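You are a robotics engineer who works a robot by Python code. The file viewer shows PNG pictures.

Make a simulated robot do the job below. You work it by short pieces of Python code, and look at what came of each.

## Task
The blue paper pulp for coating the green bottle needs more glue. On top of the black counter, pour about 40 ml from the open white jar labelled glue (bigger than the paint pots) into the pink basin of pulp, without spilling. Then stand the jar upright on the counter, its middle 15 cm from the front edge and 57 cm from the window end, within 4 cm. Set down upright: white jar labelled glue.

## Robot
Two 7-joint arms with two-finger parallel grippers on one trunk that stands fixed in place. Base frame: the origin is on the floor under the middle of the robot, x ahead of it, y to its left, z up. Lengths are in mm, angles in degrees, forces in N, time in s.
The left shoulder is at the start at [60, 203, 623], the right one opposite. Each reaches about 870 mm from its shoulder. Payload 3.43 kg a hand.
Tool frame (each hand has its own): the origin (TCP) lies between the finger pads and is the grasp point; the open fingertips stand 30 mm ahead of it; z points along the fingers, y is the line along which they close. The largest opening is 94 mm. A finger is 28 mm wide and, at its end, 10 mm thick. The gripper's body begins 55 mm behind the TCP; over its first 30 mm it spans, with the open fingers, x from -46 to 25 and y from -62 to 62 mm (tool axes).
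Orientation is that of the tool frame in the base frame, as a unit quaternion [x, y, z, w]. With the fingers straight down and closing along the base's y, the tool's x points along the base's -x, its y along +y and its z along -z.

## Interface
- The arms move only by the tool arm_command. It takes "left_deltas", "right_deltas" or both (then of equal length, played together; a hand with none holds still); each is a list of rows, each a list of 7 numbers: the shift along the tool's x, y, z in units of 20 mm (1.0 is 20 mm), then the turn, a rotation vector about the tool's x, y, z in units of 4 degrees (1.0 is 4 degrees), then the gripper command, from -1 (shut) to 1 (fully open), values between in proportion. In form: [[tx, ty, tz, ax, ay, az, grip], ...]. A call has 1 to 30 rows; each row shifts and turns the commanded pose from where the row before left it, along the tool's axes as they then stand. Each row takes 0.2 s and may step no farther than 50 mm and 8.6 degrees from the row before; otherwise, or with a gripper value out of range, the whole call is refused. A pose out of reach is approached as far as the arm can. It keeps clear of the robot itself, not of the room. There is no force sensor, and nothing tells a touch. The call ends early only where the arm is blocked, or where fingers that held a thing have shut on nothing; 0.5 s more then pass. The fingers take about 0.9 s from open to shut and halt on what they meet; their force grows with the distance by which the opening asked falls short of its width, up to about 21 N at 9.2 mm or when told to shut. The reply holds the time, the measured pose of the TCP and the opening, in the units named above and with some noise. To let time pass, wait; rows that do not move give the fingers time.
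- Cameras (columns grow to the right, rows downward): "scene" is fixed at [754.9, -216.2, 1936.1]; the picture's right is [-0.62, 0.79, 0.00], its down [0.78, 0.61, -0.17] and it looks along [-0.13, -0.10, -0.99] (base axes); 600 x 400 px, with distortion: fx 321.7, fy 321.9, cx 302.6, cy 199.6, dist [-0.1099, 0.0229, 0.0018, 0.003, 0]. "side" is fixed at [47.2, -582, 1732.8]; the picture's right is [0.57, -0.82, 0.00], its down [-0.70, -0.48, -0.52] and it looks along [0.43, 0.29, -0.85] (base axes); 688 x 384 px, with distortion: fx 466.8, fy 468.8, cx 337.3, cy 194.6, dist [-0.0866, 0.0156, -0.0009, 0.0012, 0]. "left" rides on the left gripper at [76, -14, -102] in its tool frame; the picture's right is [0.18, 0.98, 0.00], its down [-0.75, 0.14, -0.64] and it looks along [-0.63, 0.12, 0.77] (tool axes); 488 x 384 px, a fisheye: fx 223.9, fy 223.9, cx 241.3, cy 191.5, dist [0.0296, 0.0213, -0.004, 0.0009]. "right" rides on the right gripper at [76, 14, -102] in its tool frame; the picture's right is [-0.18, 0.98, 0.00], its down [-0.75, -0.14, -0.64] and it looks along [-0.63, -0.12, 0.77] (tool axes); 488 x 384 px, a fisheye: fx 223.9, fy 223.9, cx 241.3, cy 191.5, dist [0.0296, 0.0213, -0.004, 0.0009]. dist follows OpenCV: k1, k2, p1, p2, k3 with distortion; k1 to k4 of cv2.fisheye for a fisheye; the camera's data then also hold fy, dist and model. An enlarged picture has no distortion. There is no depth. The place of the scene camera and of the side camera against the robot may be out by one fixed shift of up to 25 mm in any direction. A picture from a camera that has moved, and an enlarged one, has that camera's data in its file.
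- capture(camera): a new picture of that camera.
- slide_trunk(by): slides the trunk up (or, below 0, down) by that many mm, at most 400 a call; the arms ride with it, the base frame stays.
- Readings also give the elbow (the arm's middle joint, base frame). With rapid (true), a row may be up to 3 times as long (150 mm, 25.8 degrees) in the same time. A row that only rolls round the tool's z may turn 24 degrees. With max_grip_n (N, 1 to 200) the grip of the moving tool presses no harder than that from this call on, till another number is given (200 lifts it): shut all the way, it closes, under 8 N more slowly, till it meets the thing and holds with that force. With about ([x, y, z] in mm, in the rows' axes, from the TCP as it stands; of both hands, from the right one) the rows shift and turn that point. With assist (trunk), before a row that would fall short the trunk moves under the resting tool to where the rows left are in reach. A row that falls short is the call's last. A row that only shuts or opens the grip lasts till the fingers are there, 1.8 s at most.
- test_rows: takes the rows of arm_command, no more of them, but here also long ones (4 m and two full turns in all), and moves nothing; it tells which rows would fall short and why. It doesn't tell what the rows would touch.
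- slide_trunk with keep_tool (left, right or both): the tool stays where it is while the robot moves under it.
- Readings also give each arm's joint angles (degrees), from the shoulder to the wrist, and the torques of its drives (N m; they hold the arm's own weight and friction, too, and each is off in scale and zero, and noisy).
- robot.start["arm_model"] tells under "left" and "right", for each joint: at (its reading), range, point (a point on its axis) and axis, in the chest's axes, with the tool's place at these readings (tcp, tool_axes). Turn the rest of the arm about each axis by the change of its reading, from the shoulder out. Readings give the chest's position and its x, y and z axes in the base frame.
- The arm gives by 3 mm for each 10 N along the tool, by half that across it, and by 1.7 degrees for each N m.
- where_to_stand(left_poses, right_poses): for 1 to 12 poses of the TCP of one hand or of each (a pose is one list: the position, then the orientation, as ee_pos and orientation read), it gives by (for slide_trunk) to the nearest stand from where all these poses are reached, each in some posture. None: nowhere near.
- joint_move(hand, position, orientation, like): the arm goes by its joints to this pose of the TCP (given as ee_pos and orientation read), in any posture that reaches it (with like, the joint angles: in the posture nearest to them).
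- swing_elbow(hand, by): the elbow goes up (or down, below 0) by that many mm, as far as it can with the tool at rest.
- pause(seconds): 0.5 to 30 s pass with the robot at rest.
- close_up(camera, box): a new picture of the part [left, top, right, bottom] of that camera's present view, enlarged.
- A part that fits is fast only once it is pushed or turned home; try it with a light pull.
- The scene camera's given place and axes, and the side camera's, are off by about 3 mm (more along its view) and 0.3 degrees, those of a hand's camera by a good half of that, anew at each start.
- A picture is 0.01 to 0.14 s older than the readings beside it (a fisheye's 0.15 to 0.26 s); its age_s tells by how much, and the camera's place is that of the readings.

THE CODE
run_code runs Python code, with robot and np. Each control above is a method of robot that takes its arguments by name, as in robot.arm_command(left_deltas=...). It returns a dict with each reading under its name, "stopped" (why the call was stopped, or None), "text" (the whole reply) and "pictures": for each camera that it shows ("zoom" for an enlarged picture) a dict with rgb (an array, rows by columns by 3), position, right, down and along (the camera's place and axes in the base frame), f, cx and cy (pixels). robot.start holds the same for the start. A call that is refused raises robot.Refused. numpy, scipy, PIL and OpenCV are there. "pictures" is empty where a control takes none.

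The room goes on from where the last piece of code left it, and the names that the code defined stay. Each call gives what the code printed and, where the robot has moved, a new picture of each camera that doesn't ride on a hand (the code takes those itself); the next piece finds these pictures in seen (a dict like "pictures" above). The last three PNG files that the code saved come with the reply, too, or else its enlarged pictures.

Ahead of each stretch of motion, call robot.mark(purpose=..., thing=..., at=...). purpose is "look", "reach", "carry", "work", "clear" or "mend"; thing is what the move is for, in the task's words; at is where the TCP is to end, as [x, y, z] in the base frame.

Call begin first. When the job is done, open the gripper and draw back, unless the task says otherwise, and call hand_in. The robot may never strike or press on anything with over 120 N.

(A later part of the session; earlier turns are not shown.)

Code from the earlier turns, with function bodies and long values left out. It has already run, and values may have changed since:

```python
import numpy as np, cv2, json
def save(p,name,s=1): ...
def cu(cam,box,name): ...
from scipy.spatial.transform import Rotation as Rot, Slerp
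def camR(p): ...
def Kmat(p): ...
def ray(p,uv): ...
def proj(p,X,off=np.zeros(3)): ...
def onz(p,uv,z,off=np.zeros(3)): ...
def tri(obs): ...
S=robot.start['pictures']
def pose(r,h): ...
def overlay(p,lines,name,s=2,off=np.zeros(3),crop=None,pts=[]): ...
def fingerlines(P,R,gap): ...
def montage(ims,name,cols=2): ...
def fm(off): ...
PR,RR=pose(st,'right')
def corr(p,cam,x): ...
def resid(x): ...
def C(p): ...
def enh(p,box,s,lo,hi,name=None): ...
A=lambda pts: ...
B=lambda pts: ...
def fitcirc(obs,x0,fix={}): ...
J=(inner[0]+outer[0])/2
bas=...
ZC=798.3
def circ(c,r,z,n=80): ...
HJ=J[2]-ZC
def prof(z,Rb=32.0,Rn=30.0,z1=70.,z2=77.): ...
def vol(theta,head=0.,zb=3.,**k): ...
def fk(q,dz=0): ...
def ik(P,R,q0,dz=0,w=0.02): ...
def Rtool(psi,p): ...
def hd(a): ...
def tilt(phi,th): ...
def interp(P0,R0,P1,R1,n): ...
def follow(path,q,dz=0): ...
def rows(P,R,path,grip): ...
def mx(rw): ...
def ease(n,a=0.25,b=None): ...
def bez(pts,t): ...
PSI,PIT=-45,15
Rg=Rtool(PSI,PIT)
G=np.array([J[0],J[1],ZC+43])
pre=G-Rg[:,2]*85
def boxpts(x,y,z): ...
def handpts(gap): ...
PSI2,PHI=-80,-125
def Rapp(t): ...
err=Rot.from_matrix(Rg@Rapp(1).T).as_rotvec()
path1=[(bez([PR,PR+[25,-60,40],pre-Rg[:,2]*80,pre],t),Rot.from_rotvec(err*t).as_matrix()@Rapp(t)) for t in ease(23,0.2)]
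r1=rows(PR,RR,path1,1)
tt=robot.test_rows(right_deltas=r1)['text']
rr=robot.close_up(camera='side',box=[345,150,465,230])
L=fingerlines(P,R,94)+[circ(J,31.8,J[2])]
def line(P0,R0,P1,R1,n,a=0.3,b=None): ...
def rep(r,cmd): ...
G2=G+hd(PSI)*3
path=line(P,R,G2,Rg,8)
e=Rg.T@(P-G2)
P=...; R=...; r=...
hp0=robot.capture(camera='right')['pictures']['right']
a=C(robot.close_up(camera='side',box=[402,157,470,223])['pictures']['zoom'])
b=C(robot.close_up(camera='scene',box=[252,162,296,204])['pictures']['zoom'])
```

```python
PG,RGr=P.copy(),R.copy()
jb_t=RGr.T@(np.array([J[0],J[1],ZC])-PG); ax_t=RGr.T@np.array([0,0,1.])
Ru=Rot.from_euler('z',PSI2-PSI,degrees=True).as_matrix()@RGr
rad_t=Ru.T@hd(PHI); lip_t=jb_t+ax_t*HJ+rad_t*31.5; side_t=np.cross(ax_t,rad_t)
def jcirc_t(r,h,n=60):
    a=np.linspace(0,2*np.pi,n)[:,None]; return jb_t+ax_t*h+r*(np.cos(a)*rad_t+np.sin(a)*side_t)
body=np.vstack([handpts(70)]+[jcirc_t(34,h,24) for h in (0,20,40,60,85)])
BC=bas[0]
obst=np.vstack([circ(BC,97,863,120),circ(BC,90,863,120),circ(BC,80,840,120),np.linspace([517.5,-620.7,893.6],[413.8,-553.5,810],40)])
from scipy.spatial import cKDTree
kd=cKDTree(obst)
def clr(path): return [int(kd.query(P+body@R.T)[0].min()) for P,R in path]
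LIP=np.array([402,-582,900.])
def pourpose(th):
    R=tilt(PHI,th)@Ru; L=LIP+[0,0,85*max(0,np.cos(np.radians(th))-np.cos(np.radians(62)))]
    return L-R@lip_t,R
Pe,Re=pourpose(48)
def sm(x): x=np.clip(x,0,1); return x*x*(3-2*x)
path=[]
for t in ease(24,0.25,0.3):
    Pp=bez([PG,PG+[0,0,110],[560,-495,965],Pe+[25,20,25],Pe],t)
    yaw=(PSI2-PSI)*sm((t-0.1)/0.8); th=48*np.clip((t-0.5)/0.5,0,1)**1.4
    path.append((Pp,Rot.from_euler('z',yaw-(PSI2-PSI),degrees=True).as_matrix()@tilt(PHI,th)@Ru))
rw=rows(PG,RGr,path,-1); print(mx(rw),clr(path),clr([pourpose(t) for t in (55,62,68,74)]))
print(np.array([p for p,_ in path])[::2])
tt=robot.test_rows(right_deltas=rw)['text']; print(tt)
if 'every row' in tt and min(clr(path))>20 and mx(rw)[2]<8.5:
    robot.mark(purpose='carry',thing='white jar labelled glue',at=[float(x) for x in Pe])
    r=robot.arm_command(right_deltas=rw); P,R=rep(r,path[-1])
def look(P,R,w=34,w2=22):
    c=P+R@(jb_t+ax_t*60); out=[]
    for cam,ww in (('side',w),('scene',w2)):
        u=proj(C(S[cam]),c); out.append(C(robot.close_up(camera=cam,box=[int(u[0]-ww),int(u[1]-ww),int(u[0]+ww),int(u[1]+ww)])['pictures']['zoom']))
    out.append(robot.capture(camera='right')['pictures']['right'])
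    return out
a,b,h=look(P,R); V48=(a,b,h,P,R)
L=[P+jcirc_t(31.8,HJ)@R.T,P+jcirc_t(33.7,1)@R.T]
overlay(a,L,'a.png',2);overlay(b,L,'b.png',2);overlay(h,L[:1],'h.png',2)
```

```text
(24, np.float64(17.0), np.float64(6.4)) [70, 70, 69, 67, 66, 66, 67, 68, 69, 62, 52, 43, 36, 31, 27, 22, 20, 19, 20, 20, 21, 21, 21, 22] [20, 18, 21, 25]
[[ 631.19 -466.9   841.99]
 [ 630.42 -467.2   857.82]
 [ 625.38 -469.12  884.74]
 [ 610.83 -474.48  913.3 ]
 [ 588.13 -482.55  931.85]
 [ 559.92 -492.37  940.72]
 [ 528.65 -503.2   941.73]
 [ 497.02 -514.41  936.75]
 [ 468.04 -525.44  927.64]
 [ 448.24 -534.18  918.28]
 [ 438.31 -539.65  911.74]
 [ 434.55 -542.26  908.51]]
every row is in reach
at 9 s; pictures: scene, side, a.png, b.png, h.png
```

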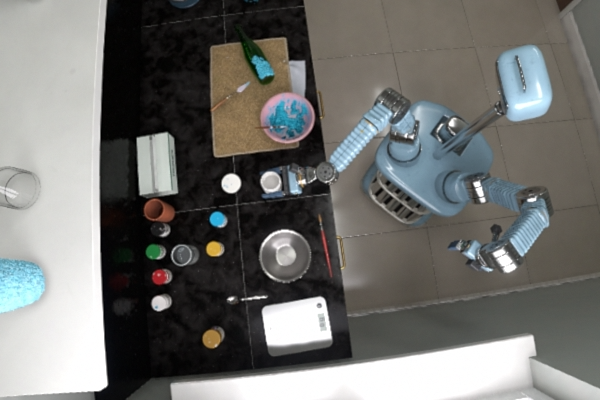

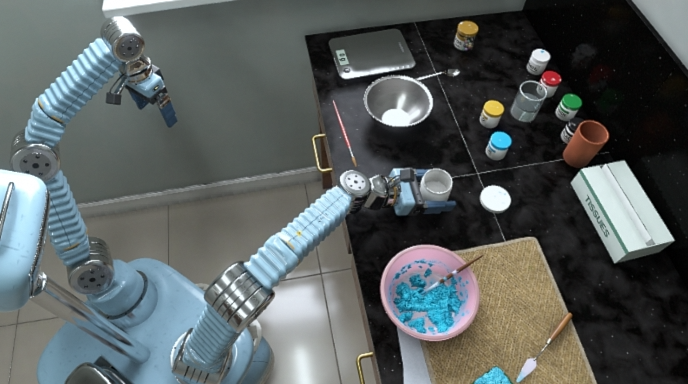

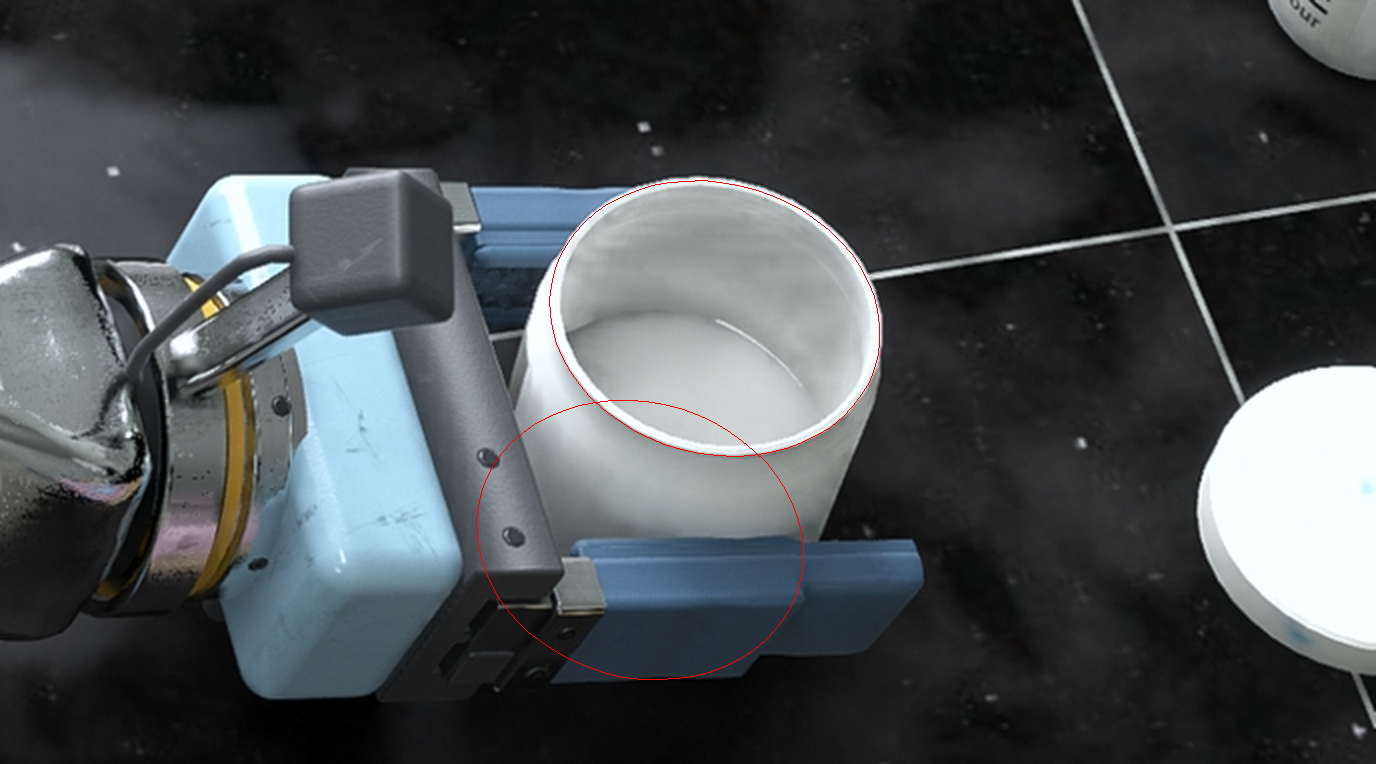

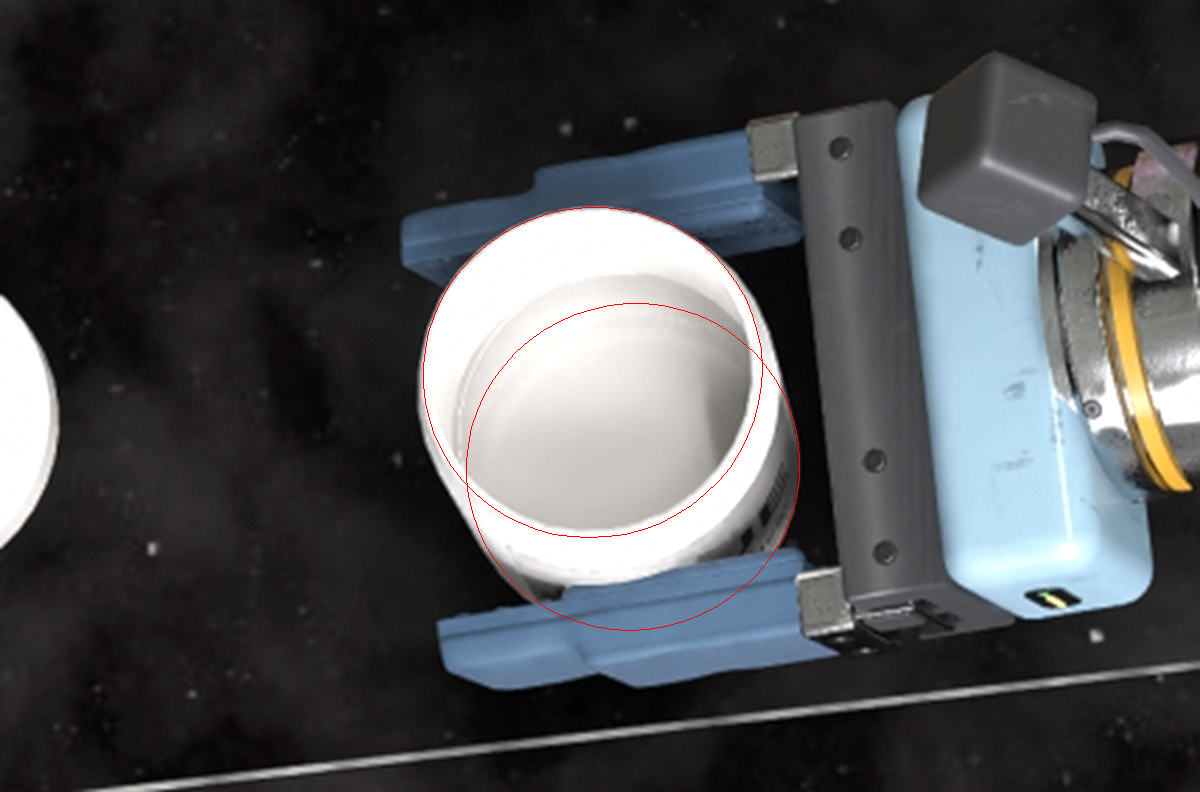

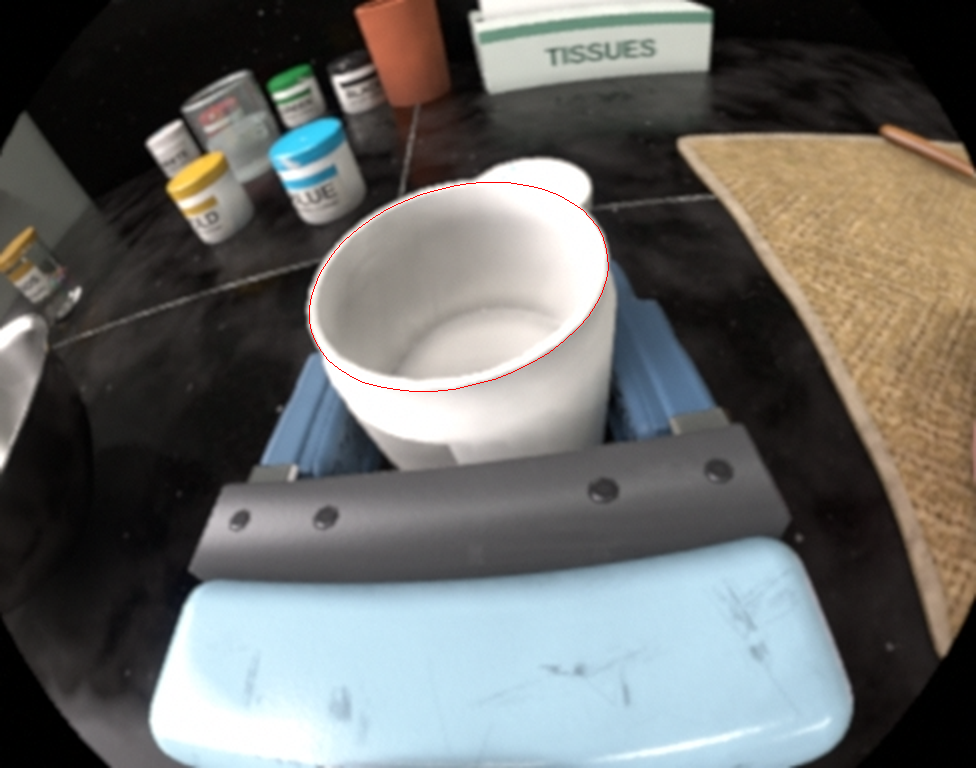

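```python
V0pics=V48
LIP=np.array([400,-583,908.])
Pe,Re=pourpose(48)
path=[]
for t in ease(24,0.25,0.3):
    Pp=bez([PG,PG+[0,0,110],[560,-495,975],Pe+[25,20,25],Pe],t)
    yaw=(PSI2-PSI)*sm((t-0.1)/0.8); th=48*np.clip((t-0.5)/0.5,0,1)**1.4
    path.append((Pp,Rot.from_euler('z',yaw-(PSI2-PSI),degrees=True).as_matrix()@tilt(PHI,th)@Ru))
rw=rows(PG,RGr,path,-1); print(mx(rw),clr(path),clr([pourpose(t) for t in (55,62,68,74)]))
tt=robot.test_rows(right_deltas=rw)['text']; print(tt)
assert 'every row' in tt and min(clr(path))>20
robot.mark(purpose='carry',thing='white jar labelled glue',at=[float(x) for x in Pe])
r=robot.arm_command(right_deltas=rw); P,R=rep(r,path[-1])
print('tilt',np.degrees(np.arccos((R@ax_t)[2])),'lip',P+R@lip_t)
a,b,h=look(P,R); V48=(a,b,h,P,R)
L=[P+jcirc_t(31.8,HJ)@R.T,P+jcirc_t(33.7,1)@R.T]
overlay(a,L,'a.png',2);overlay(b,L,'b.png',2);overlay(h,L[:1],'h.png',2)
```

```text
(24, np.float64(17.2), np.float64(6.4)) [70, 70, 69, 67, 66, 67, 68, 70, 73, 65, 56, 49, 43, 39, 34, 30, 28, 27, 27, 28, 28, 29, 29, 29] [27, 25, 28, 31]
every row is in reach
t 14.1 stopped None P [ 432.8 -543.   916.4] gap 69.8 err [0.65 0.58 0.29] [-0.13  0.12 -0.29]
[-20.9, -6.0, -26.8, 76.4, -55.9, 70.7, -89.5] [-2.53, -4.02, 1.86, -5.86, -0.53, -0.56, -0.04]
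tilt 47.82844397217583 lip [ 400.47 -582.24  925.41]
at 14 s; pictures: scene, side, a.png, b.png, h.png
```

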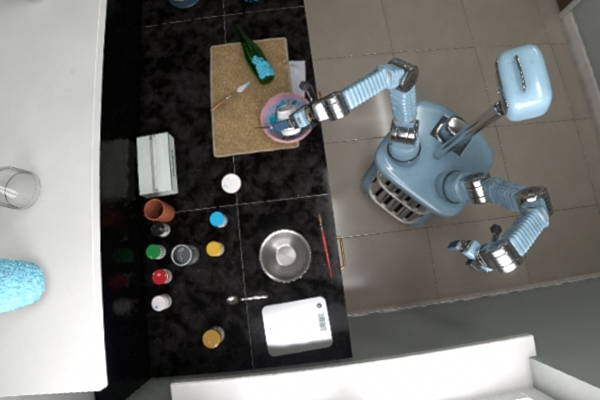

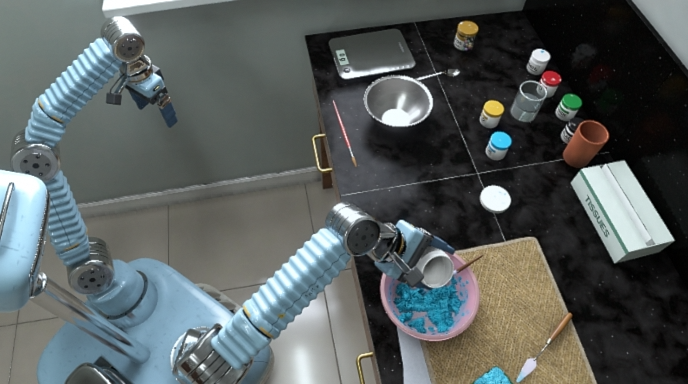

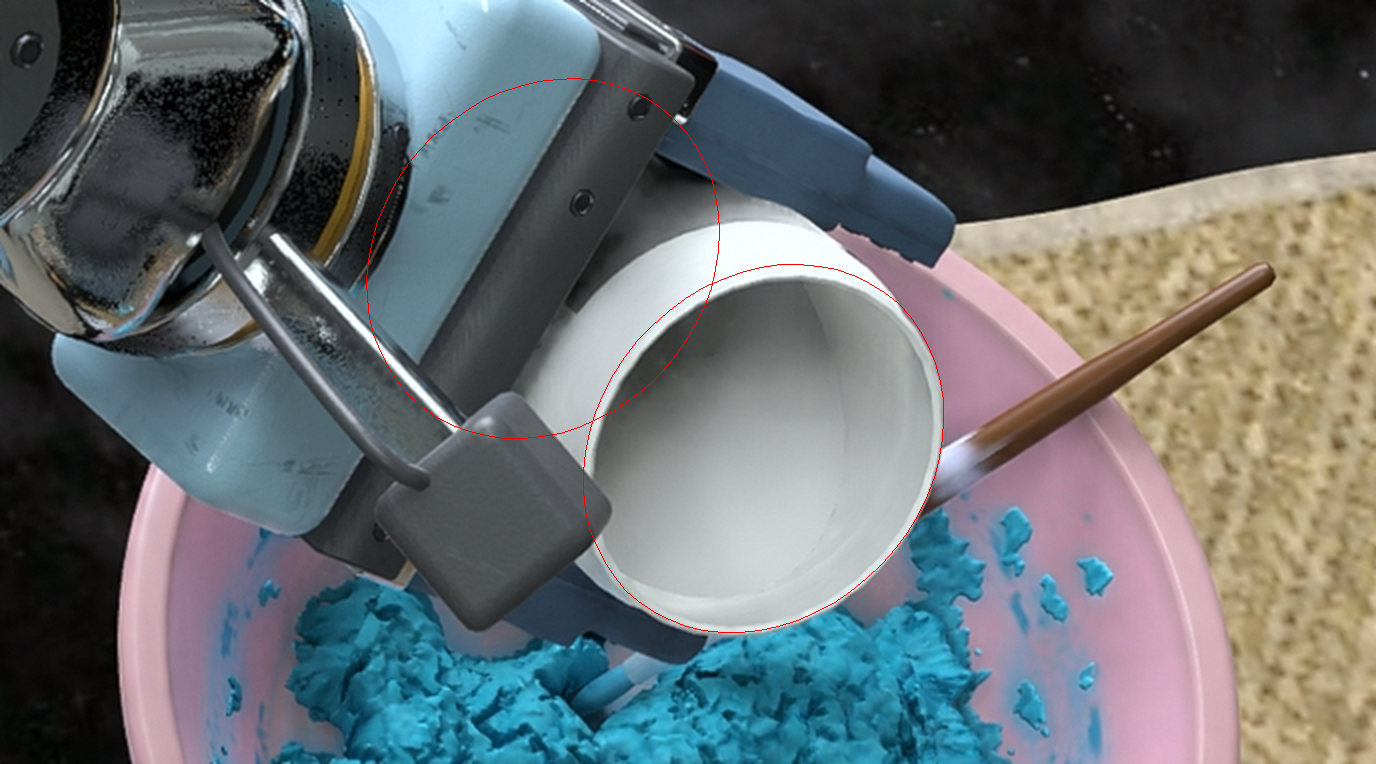

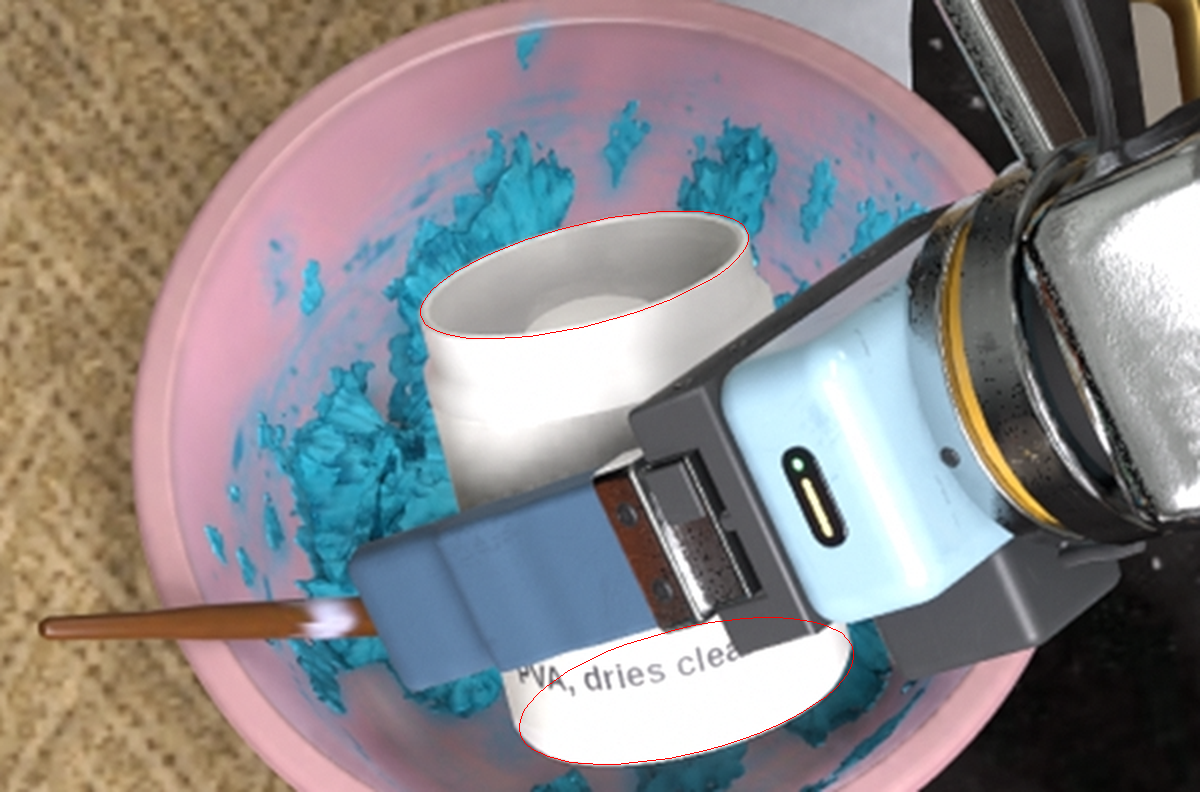

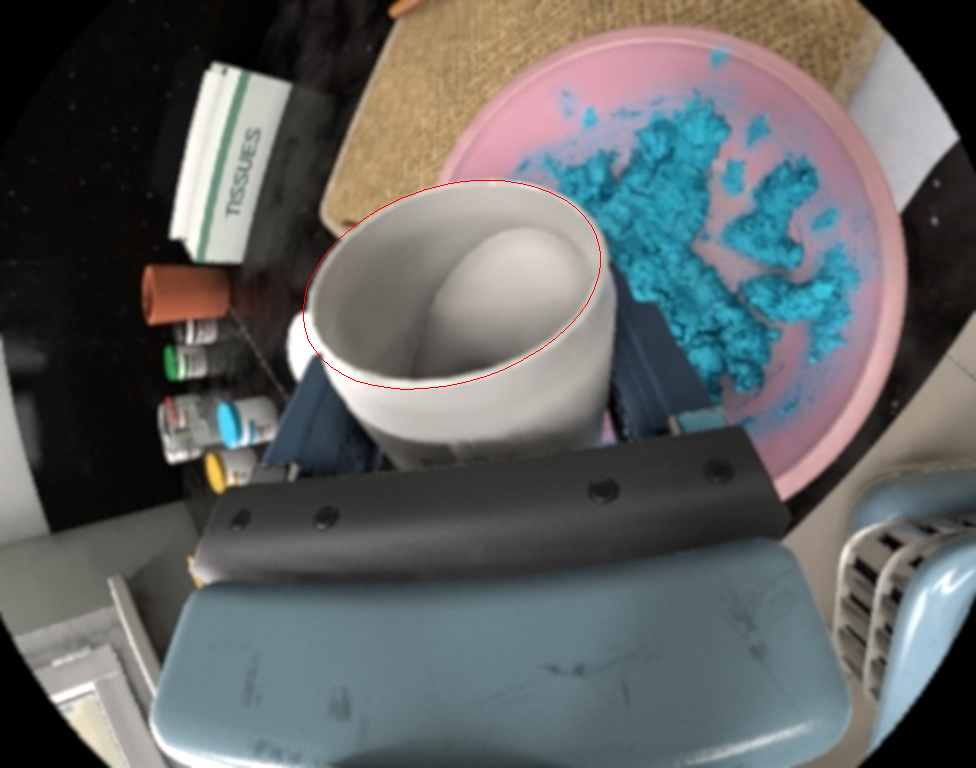

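```python
def wallhit(p,uv,P,R,r=32.0):
    o=np.array(p['position']); b0=P+R@jb_t; a=R@ax_t; out=[]
    for d in np.atleast_2d(ray(p,uv)):
        oo=o-b0; op=oo-(oo@a)*a; dp=d-(d@a)*a
        A_,B_,C_=dp@dp,2*op@dp,op@op-r*r; D=B_*B_-4*A_*C_
        if D<0: out.append([np.nan]*3); continue
        t=(-B_+np.sqrt(D))/2/A_; X=o+t*d; q=R.T@(X-b0)
        out.append([X[2]-b0[2],(X-b0)@a,np.degrees(np.arctan2(q@side_t,q@rad_t))])
    return np.array(out)
def vlev(theta,lev,zb=3.,**k):
    z=np.linspace(zb,HJ,800); r=prof(z,**k); t=np.radians(theta)
    x0=np.clip((z*np.cos(t)-lev)/np.sin(t)/r,-1,1)
    return np.trapezoid(r*r*(np.arccos(x0)-x0*np.sqrt(1-x0*x0)),z)/1000
H2=lambda pts:(np.array(pts,float)+0.5)/2-0.5
print(wallhit(a,H2([(806,285),(828,345),(843,410),(843,470),(828,525),(790,575),(720,597),(660,588)]),P,R))
print(wallhit(b,H2([(527,328),(560,303),(605,295),(648,302)]),P,R))
print('pred',36.8*np.cos(np.radians(47.83)))
enh(a,(280,120,490,330),5,140,235,'a.png'); enh(b,(200,95,390,190),6,140,255,'b.png')
hz=robot.close_up(camera='right',box=[150,80,320,200])['pictures']['zoom']; save(hz,'h.png',2)
```

```text
[[ 24.27  37.62  87.65]
 [ 23.65  45.36  73.38]
 [ 24.23  54.36  58.88]
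 [ 24.44  61.68  44.35]
 [ 24.68  67.7   28.89]
 [ 25.16  72.31   9.67]
 [ 25.1   71.82 -12.96]
 [ 25.35  68.44 -29.7 ]]
[[ 24.04  69.01  20.  ]
 [ 24.4   71.47   6.1 ]
 [ 24.11  70.72  -9.84]
 [ 23.93  67.87 -24.16]]
pred 24.705040154099393
at 14 s; pictures: a.png, b.png, h.png
```

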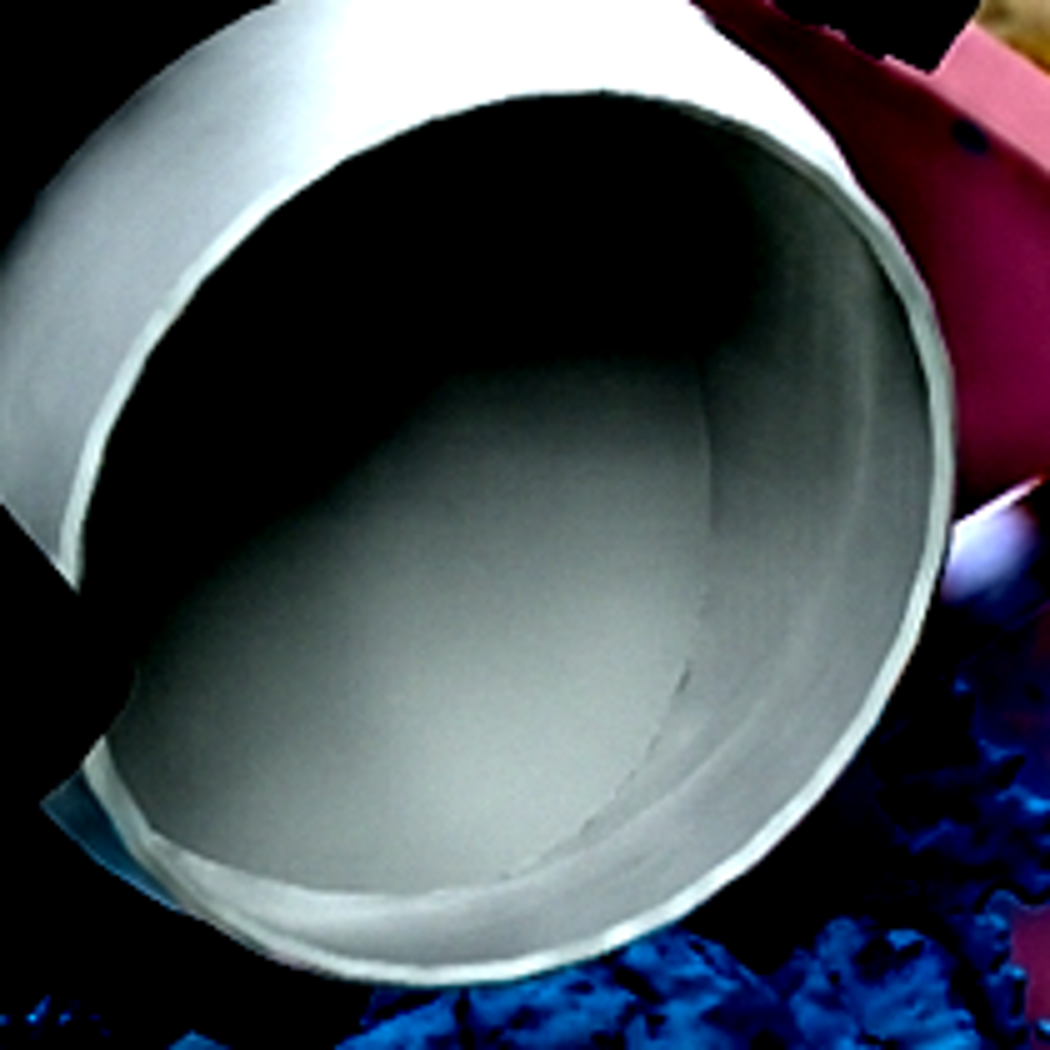

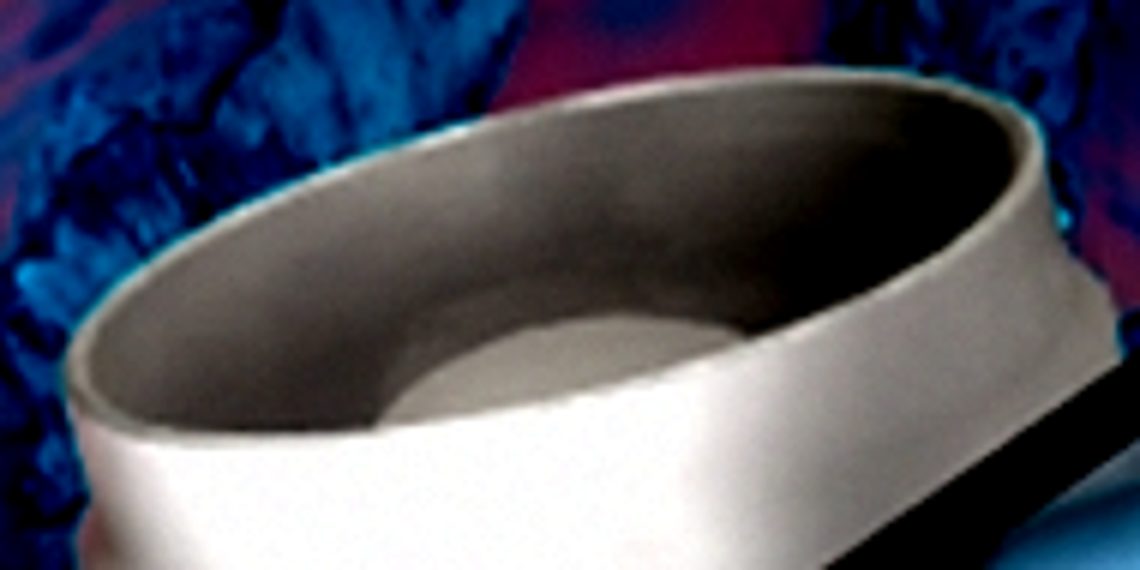

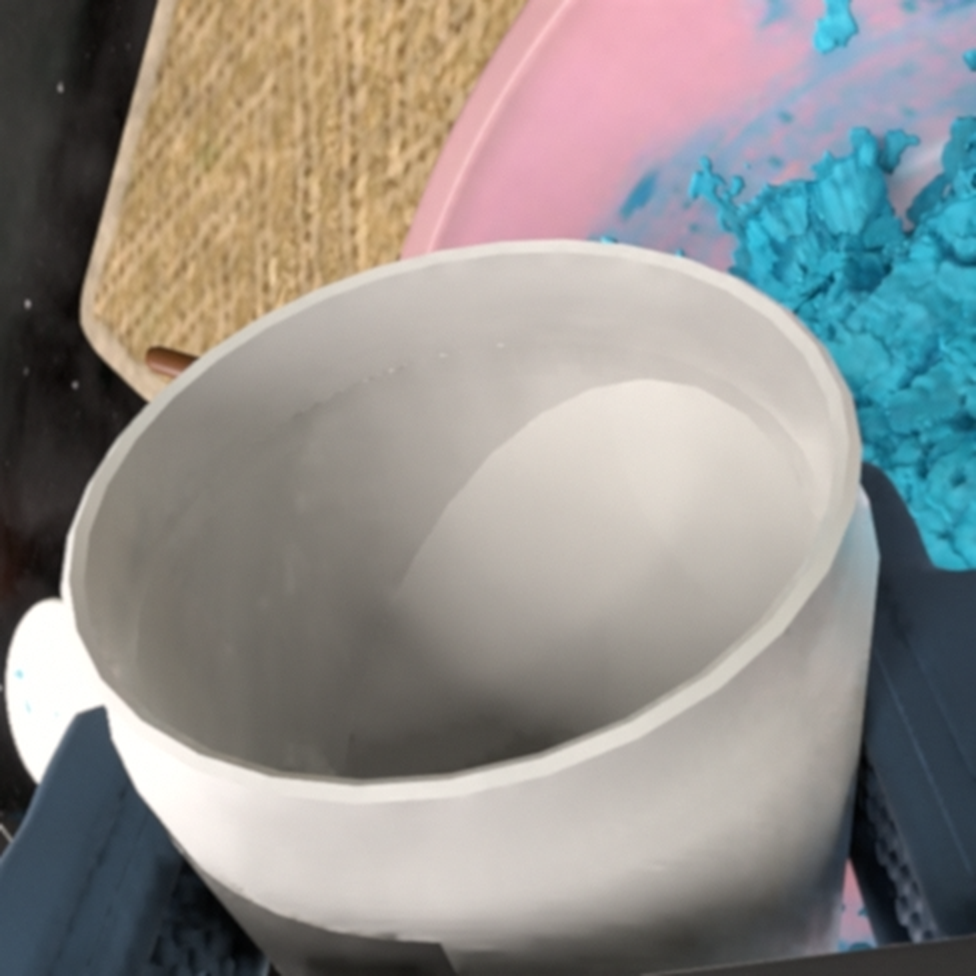

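```python
HZ48=hz
def tiltpath(P,R,t0,t1,n,a=0.25,b=0.5):
    P0,R0=pourpose(t0); dP=P-P0; dR=Rot.from_matrix(R@R0.T).as_rotvec(); out=[]
    for t in ease(n,a,b):
        p_,r_=pourpose(t0+(t1-t0)*t); out.append((p_+dP*(1-t),Rot.from_rotvec(dR*(1-t)).as_matrix()@r_))
    return out
def look2(P,R):
    hz=robot.close_up(camera='right',box=[150,60,350,210])['pictures']['zoom']
    a,b,h=look(P,R)
    return a,b,h,hz
def show(a,b,hz):
    save(a,'a.png',2);save(b,'b.png',2);save(hz,'h.png',2)
path=tiltpath(P,R,48,66,14)
robot.mark(purpose='work',thing='pour glue into the pink basin of pulp',at=[float(x) for x in path[-1][0]])
r=robot.arm_command(right_deltas=rows(P,R,path,-1)); P,R=rep(r,path[-1])
a,b,h,hz=look2(P,R); V66=(a,b,h,hz,P,R)
print('tilt',np.degrees(np.arccos((R@ax_t)[2])),'lip',P+R@lip_t)
show(a,b,hz)
```

```text
t 17.1 stopped None P [ 433.  -545.6  915.1] gap 69.7 err [ 0.71 -2.23 -0.15] [-0.05 -0.32  0.13]
[-24.8, -8.4, -34.7, 73.4, -39.9, 66.9, -89.3] [-2.3, -1.17, 1.9, -5.82, -0.14, -0.83, -0.05]
tilt 66.1421122422076 lip [ 400.83 -585.31  907.71]
at 18 s; pictures: scene, side, a.png, b.png, h.png
```

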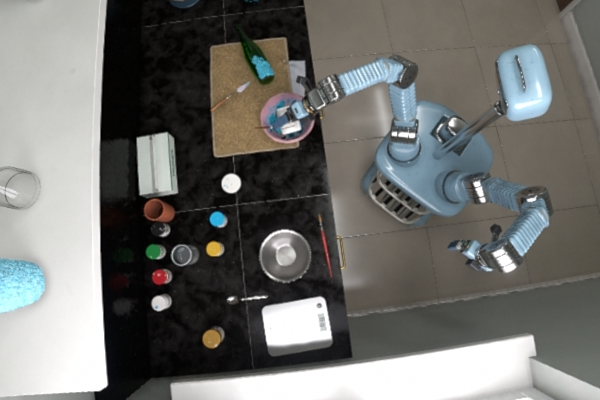

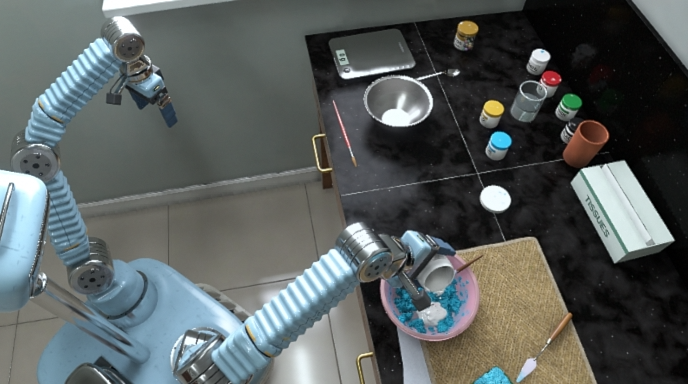

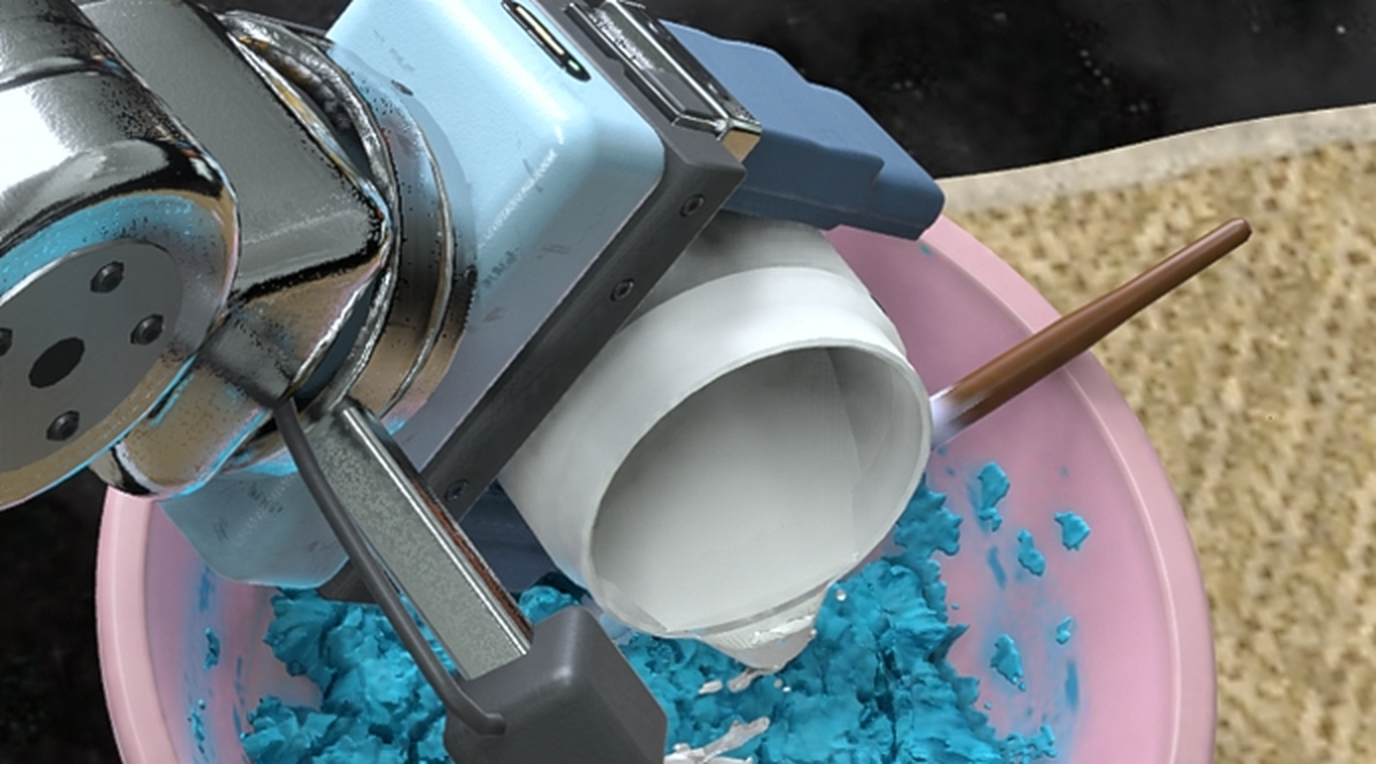

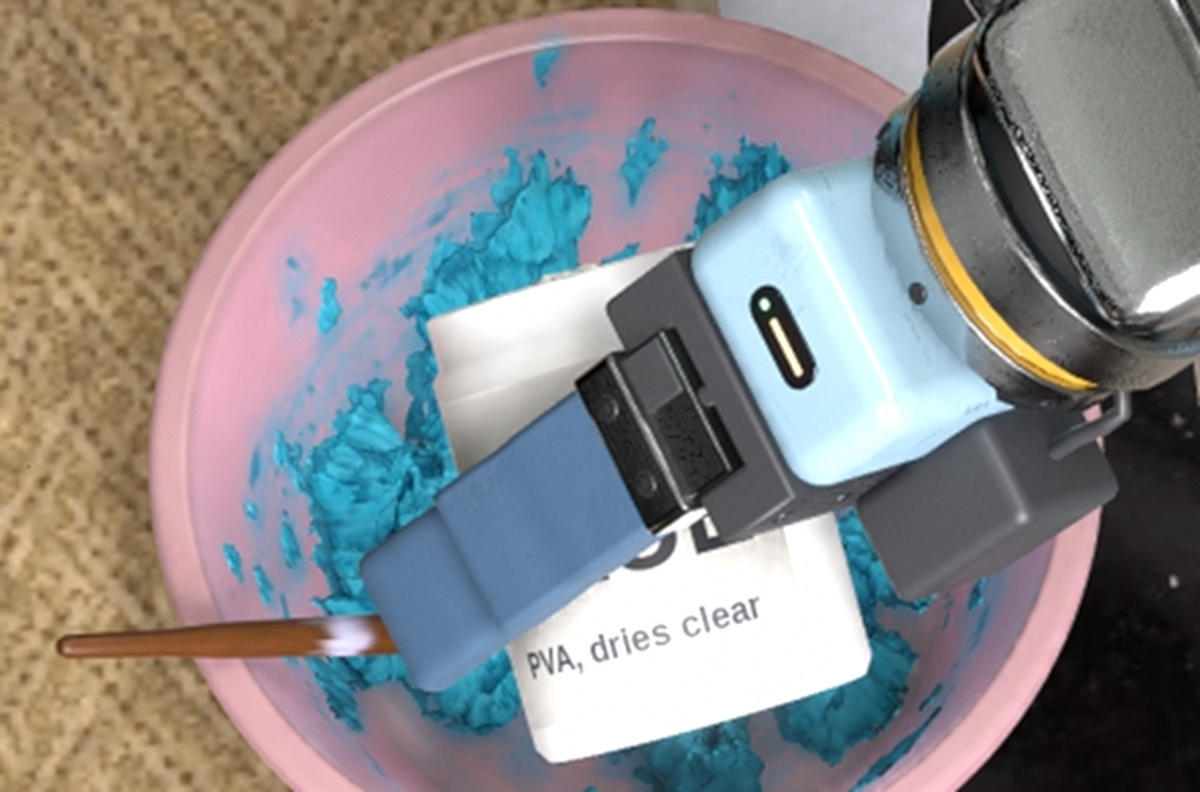

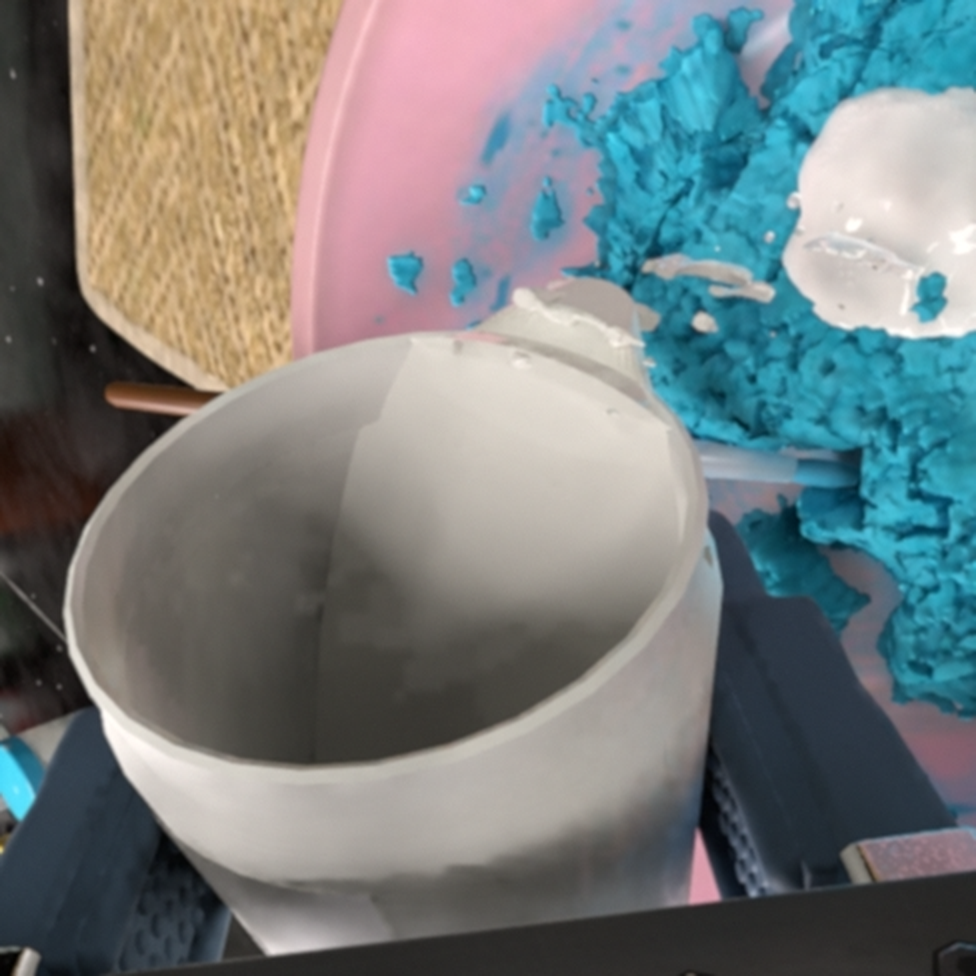

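```python
th=np.degrees(np.arccos((R@ax_t)[2]))
w=wallhit(a,H2([(826,352),(845,400),(860,450)]),P,R); print(w)
w2=wallhit(hz,H2([(357,436),(342,505),(328,580),(320,660),(314,750)]),P,R); print(w2)
print('neck',wallhit(hz,H2([(410,342),(382,418),(667,428)]),P,R,30),wallhit(a,H2([(855,475),(858,545),(655,628)]),P,R,30))
print('48',wallhit(HZ48,H2([(402,590),(440,515),(490,455),(560,405)]),V48[3],V48[4]))
print('lip lev',HJ*np.cos(np.radians(th))-30*np.sin(np.radians(th)))
V0=np.pi*32**2*(36.6-3)/1000
print('poured',V0-vlev(th,w[:,0].mean()),V0-vlev(th,w2[:,0].mean()))
r=robot.pause(seconds=2); P,R=rep(r,path[-1])
a,b,h,hz=look2(P,R); V66b=(a,b,h,hz,P,R)
save(a,'a.png',2);save(hz,'h.png',2);save(h,'b.png',2)
```

```text
[[ 9.35 51.84 66.31]
 [10.3  60.6  60.63]
 [10.81 69.05 53.89]]
[[11.31 70.95 53.25]
 [11.11 61.38 61.74]
 [11.26 50.12 71.76]
 [11.2  36.76 82.48]
 [11.9  20.85 96.5 ]]
neck [[ 11.39  83.31  35.31]
 [ 10.96  73.93  46.02]
 [ 13.37  84.99 -40.36]] [[ 11.65  72.95  49.09]
 [ 11.33  82.92  35.63]
 [ 16.86  87.41 -47.94]]
48 [[22.09 45.02 69.96]
 [23.03 53.72 56.7 ]
 [23.3  60.47 43.19]
 [23.5  66.5  26.96]]
lip lev 7.035991117136458
poured 17.927893270918247 11.749326807268474
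t 23.0 stopped None P [ 433.  -545.5  915.1] gap 69.7 err [ 0.71 -2.13 -0.15] [-0.05 -0.32  0.13]
[-24.8, -8.4, -34.7, 73.4, -39.9, 66.9, -89.3] [-2.25, -1.52, 2.05, -5.62, -0.19, -0.73, -0.02]
at 24 s; pictures: scene, side, a.png, h.png, b.png
```

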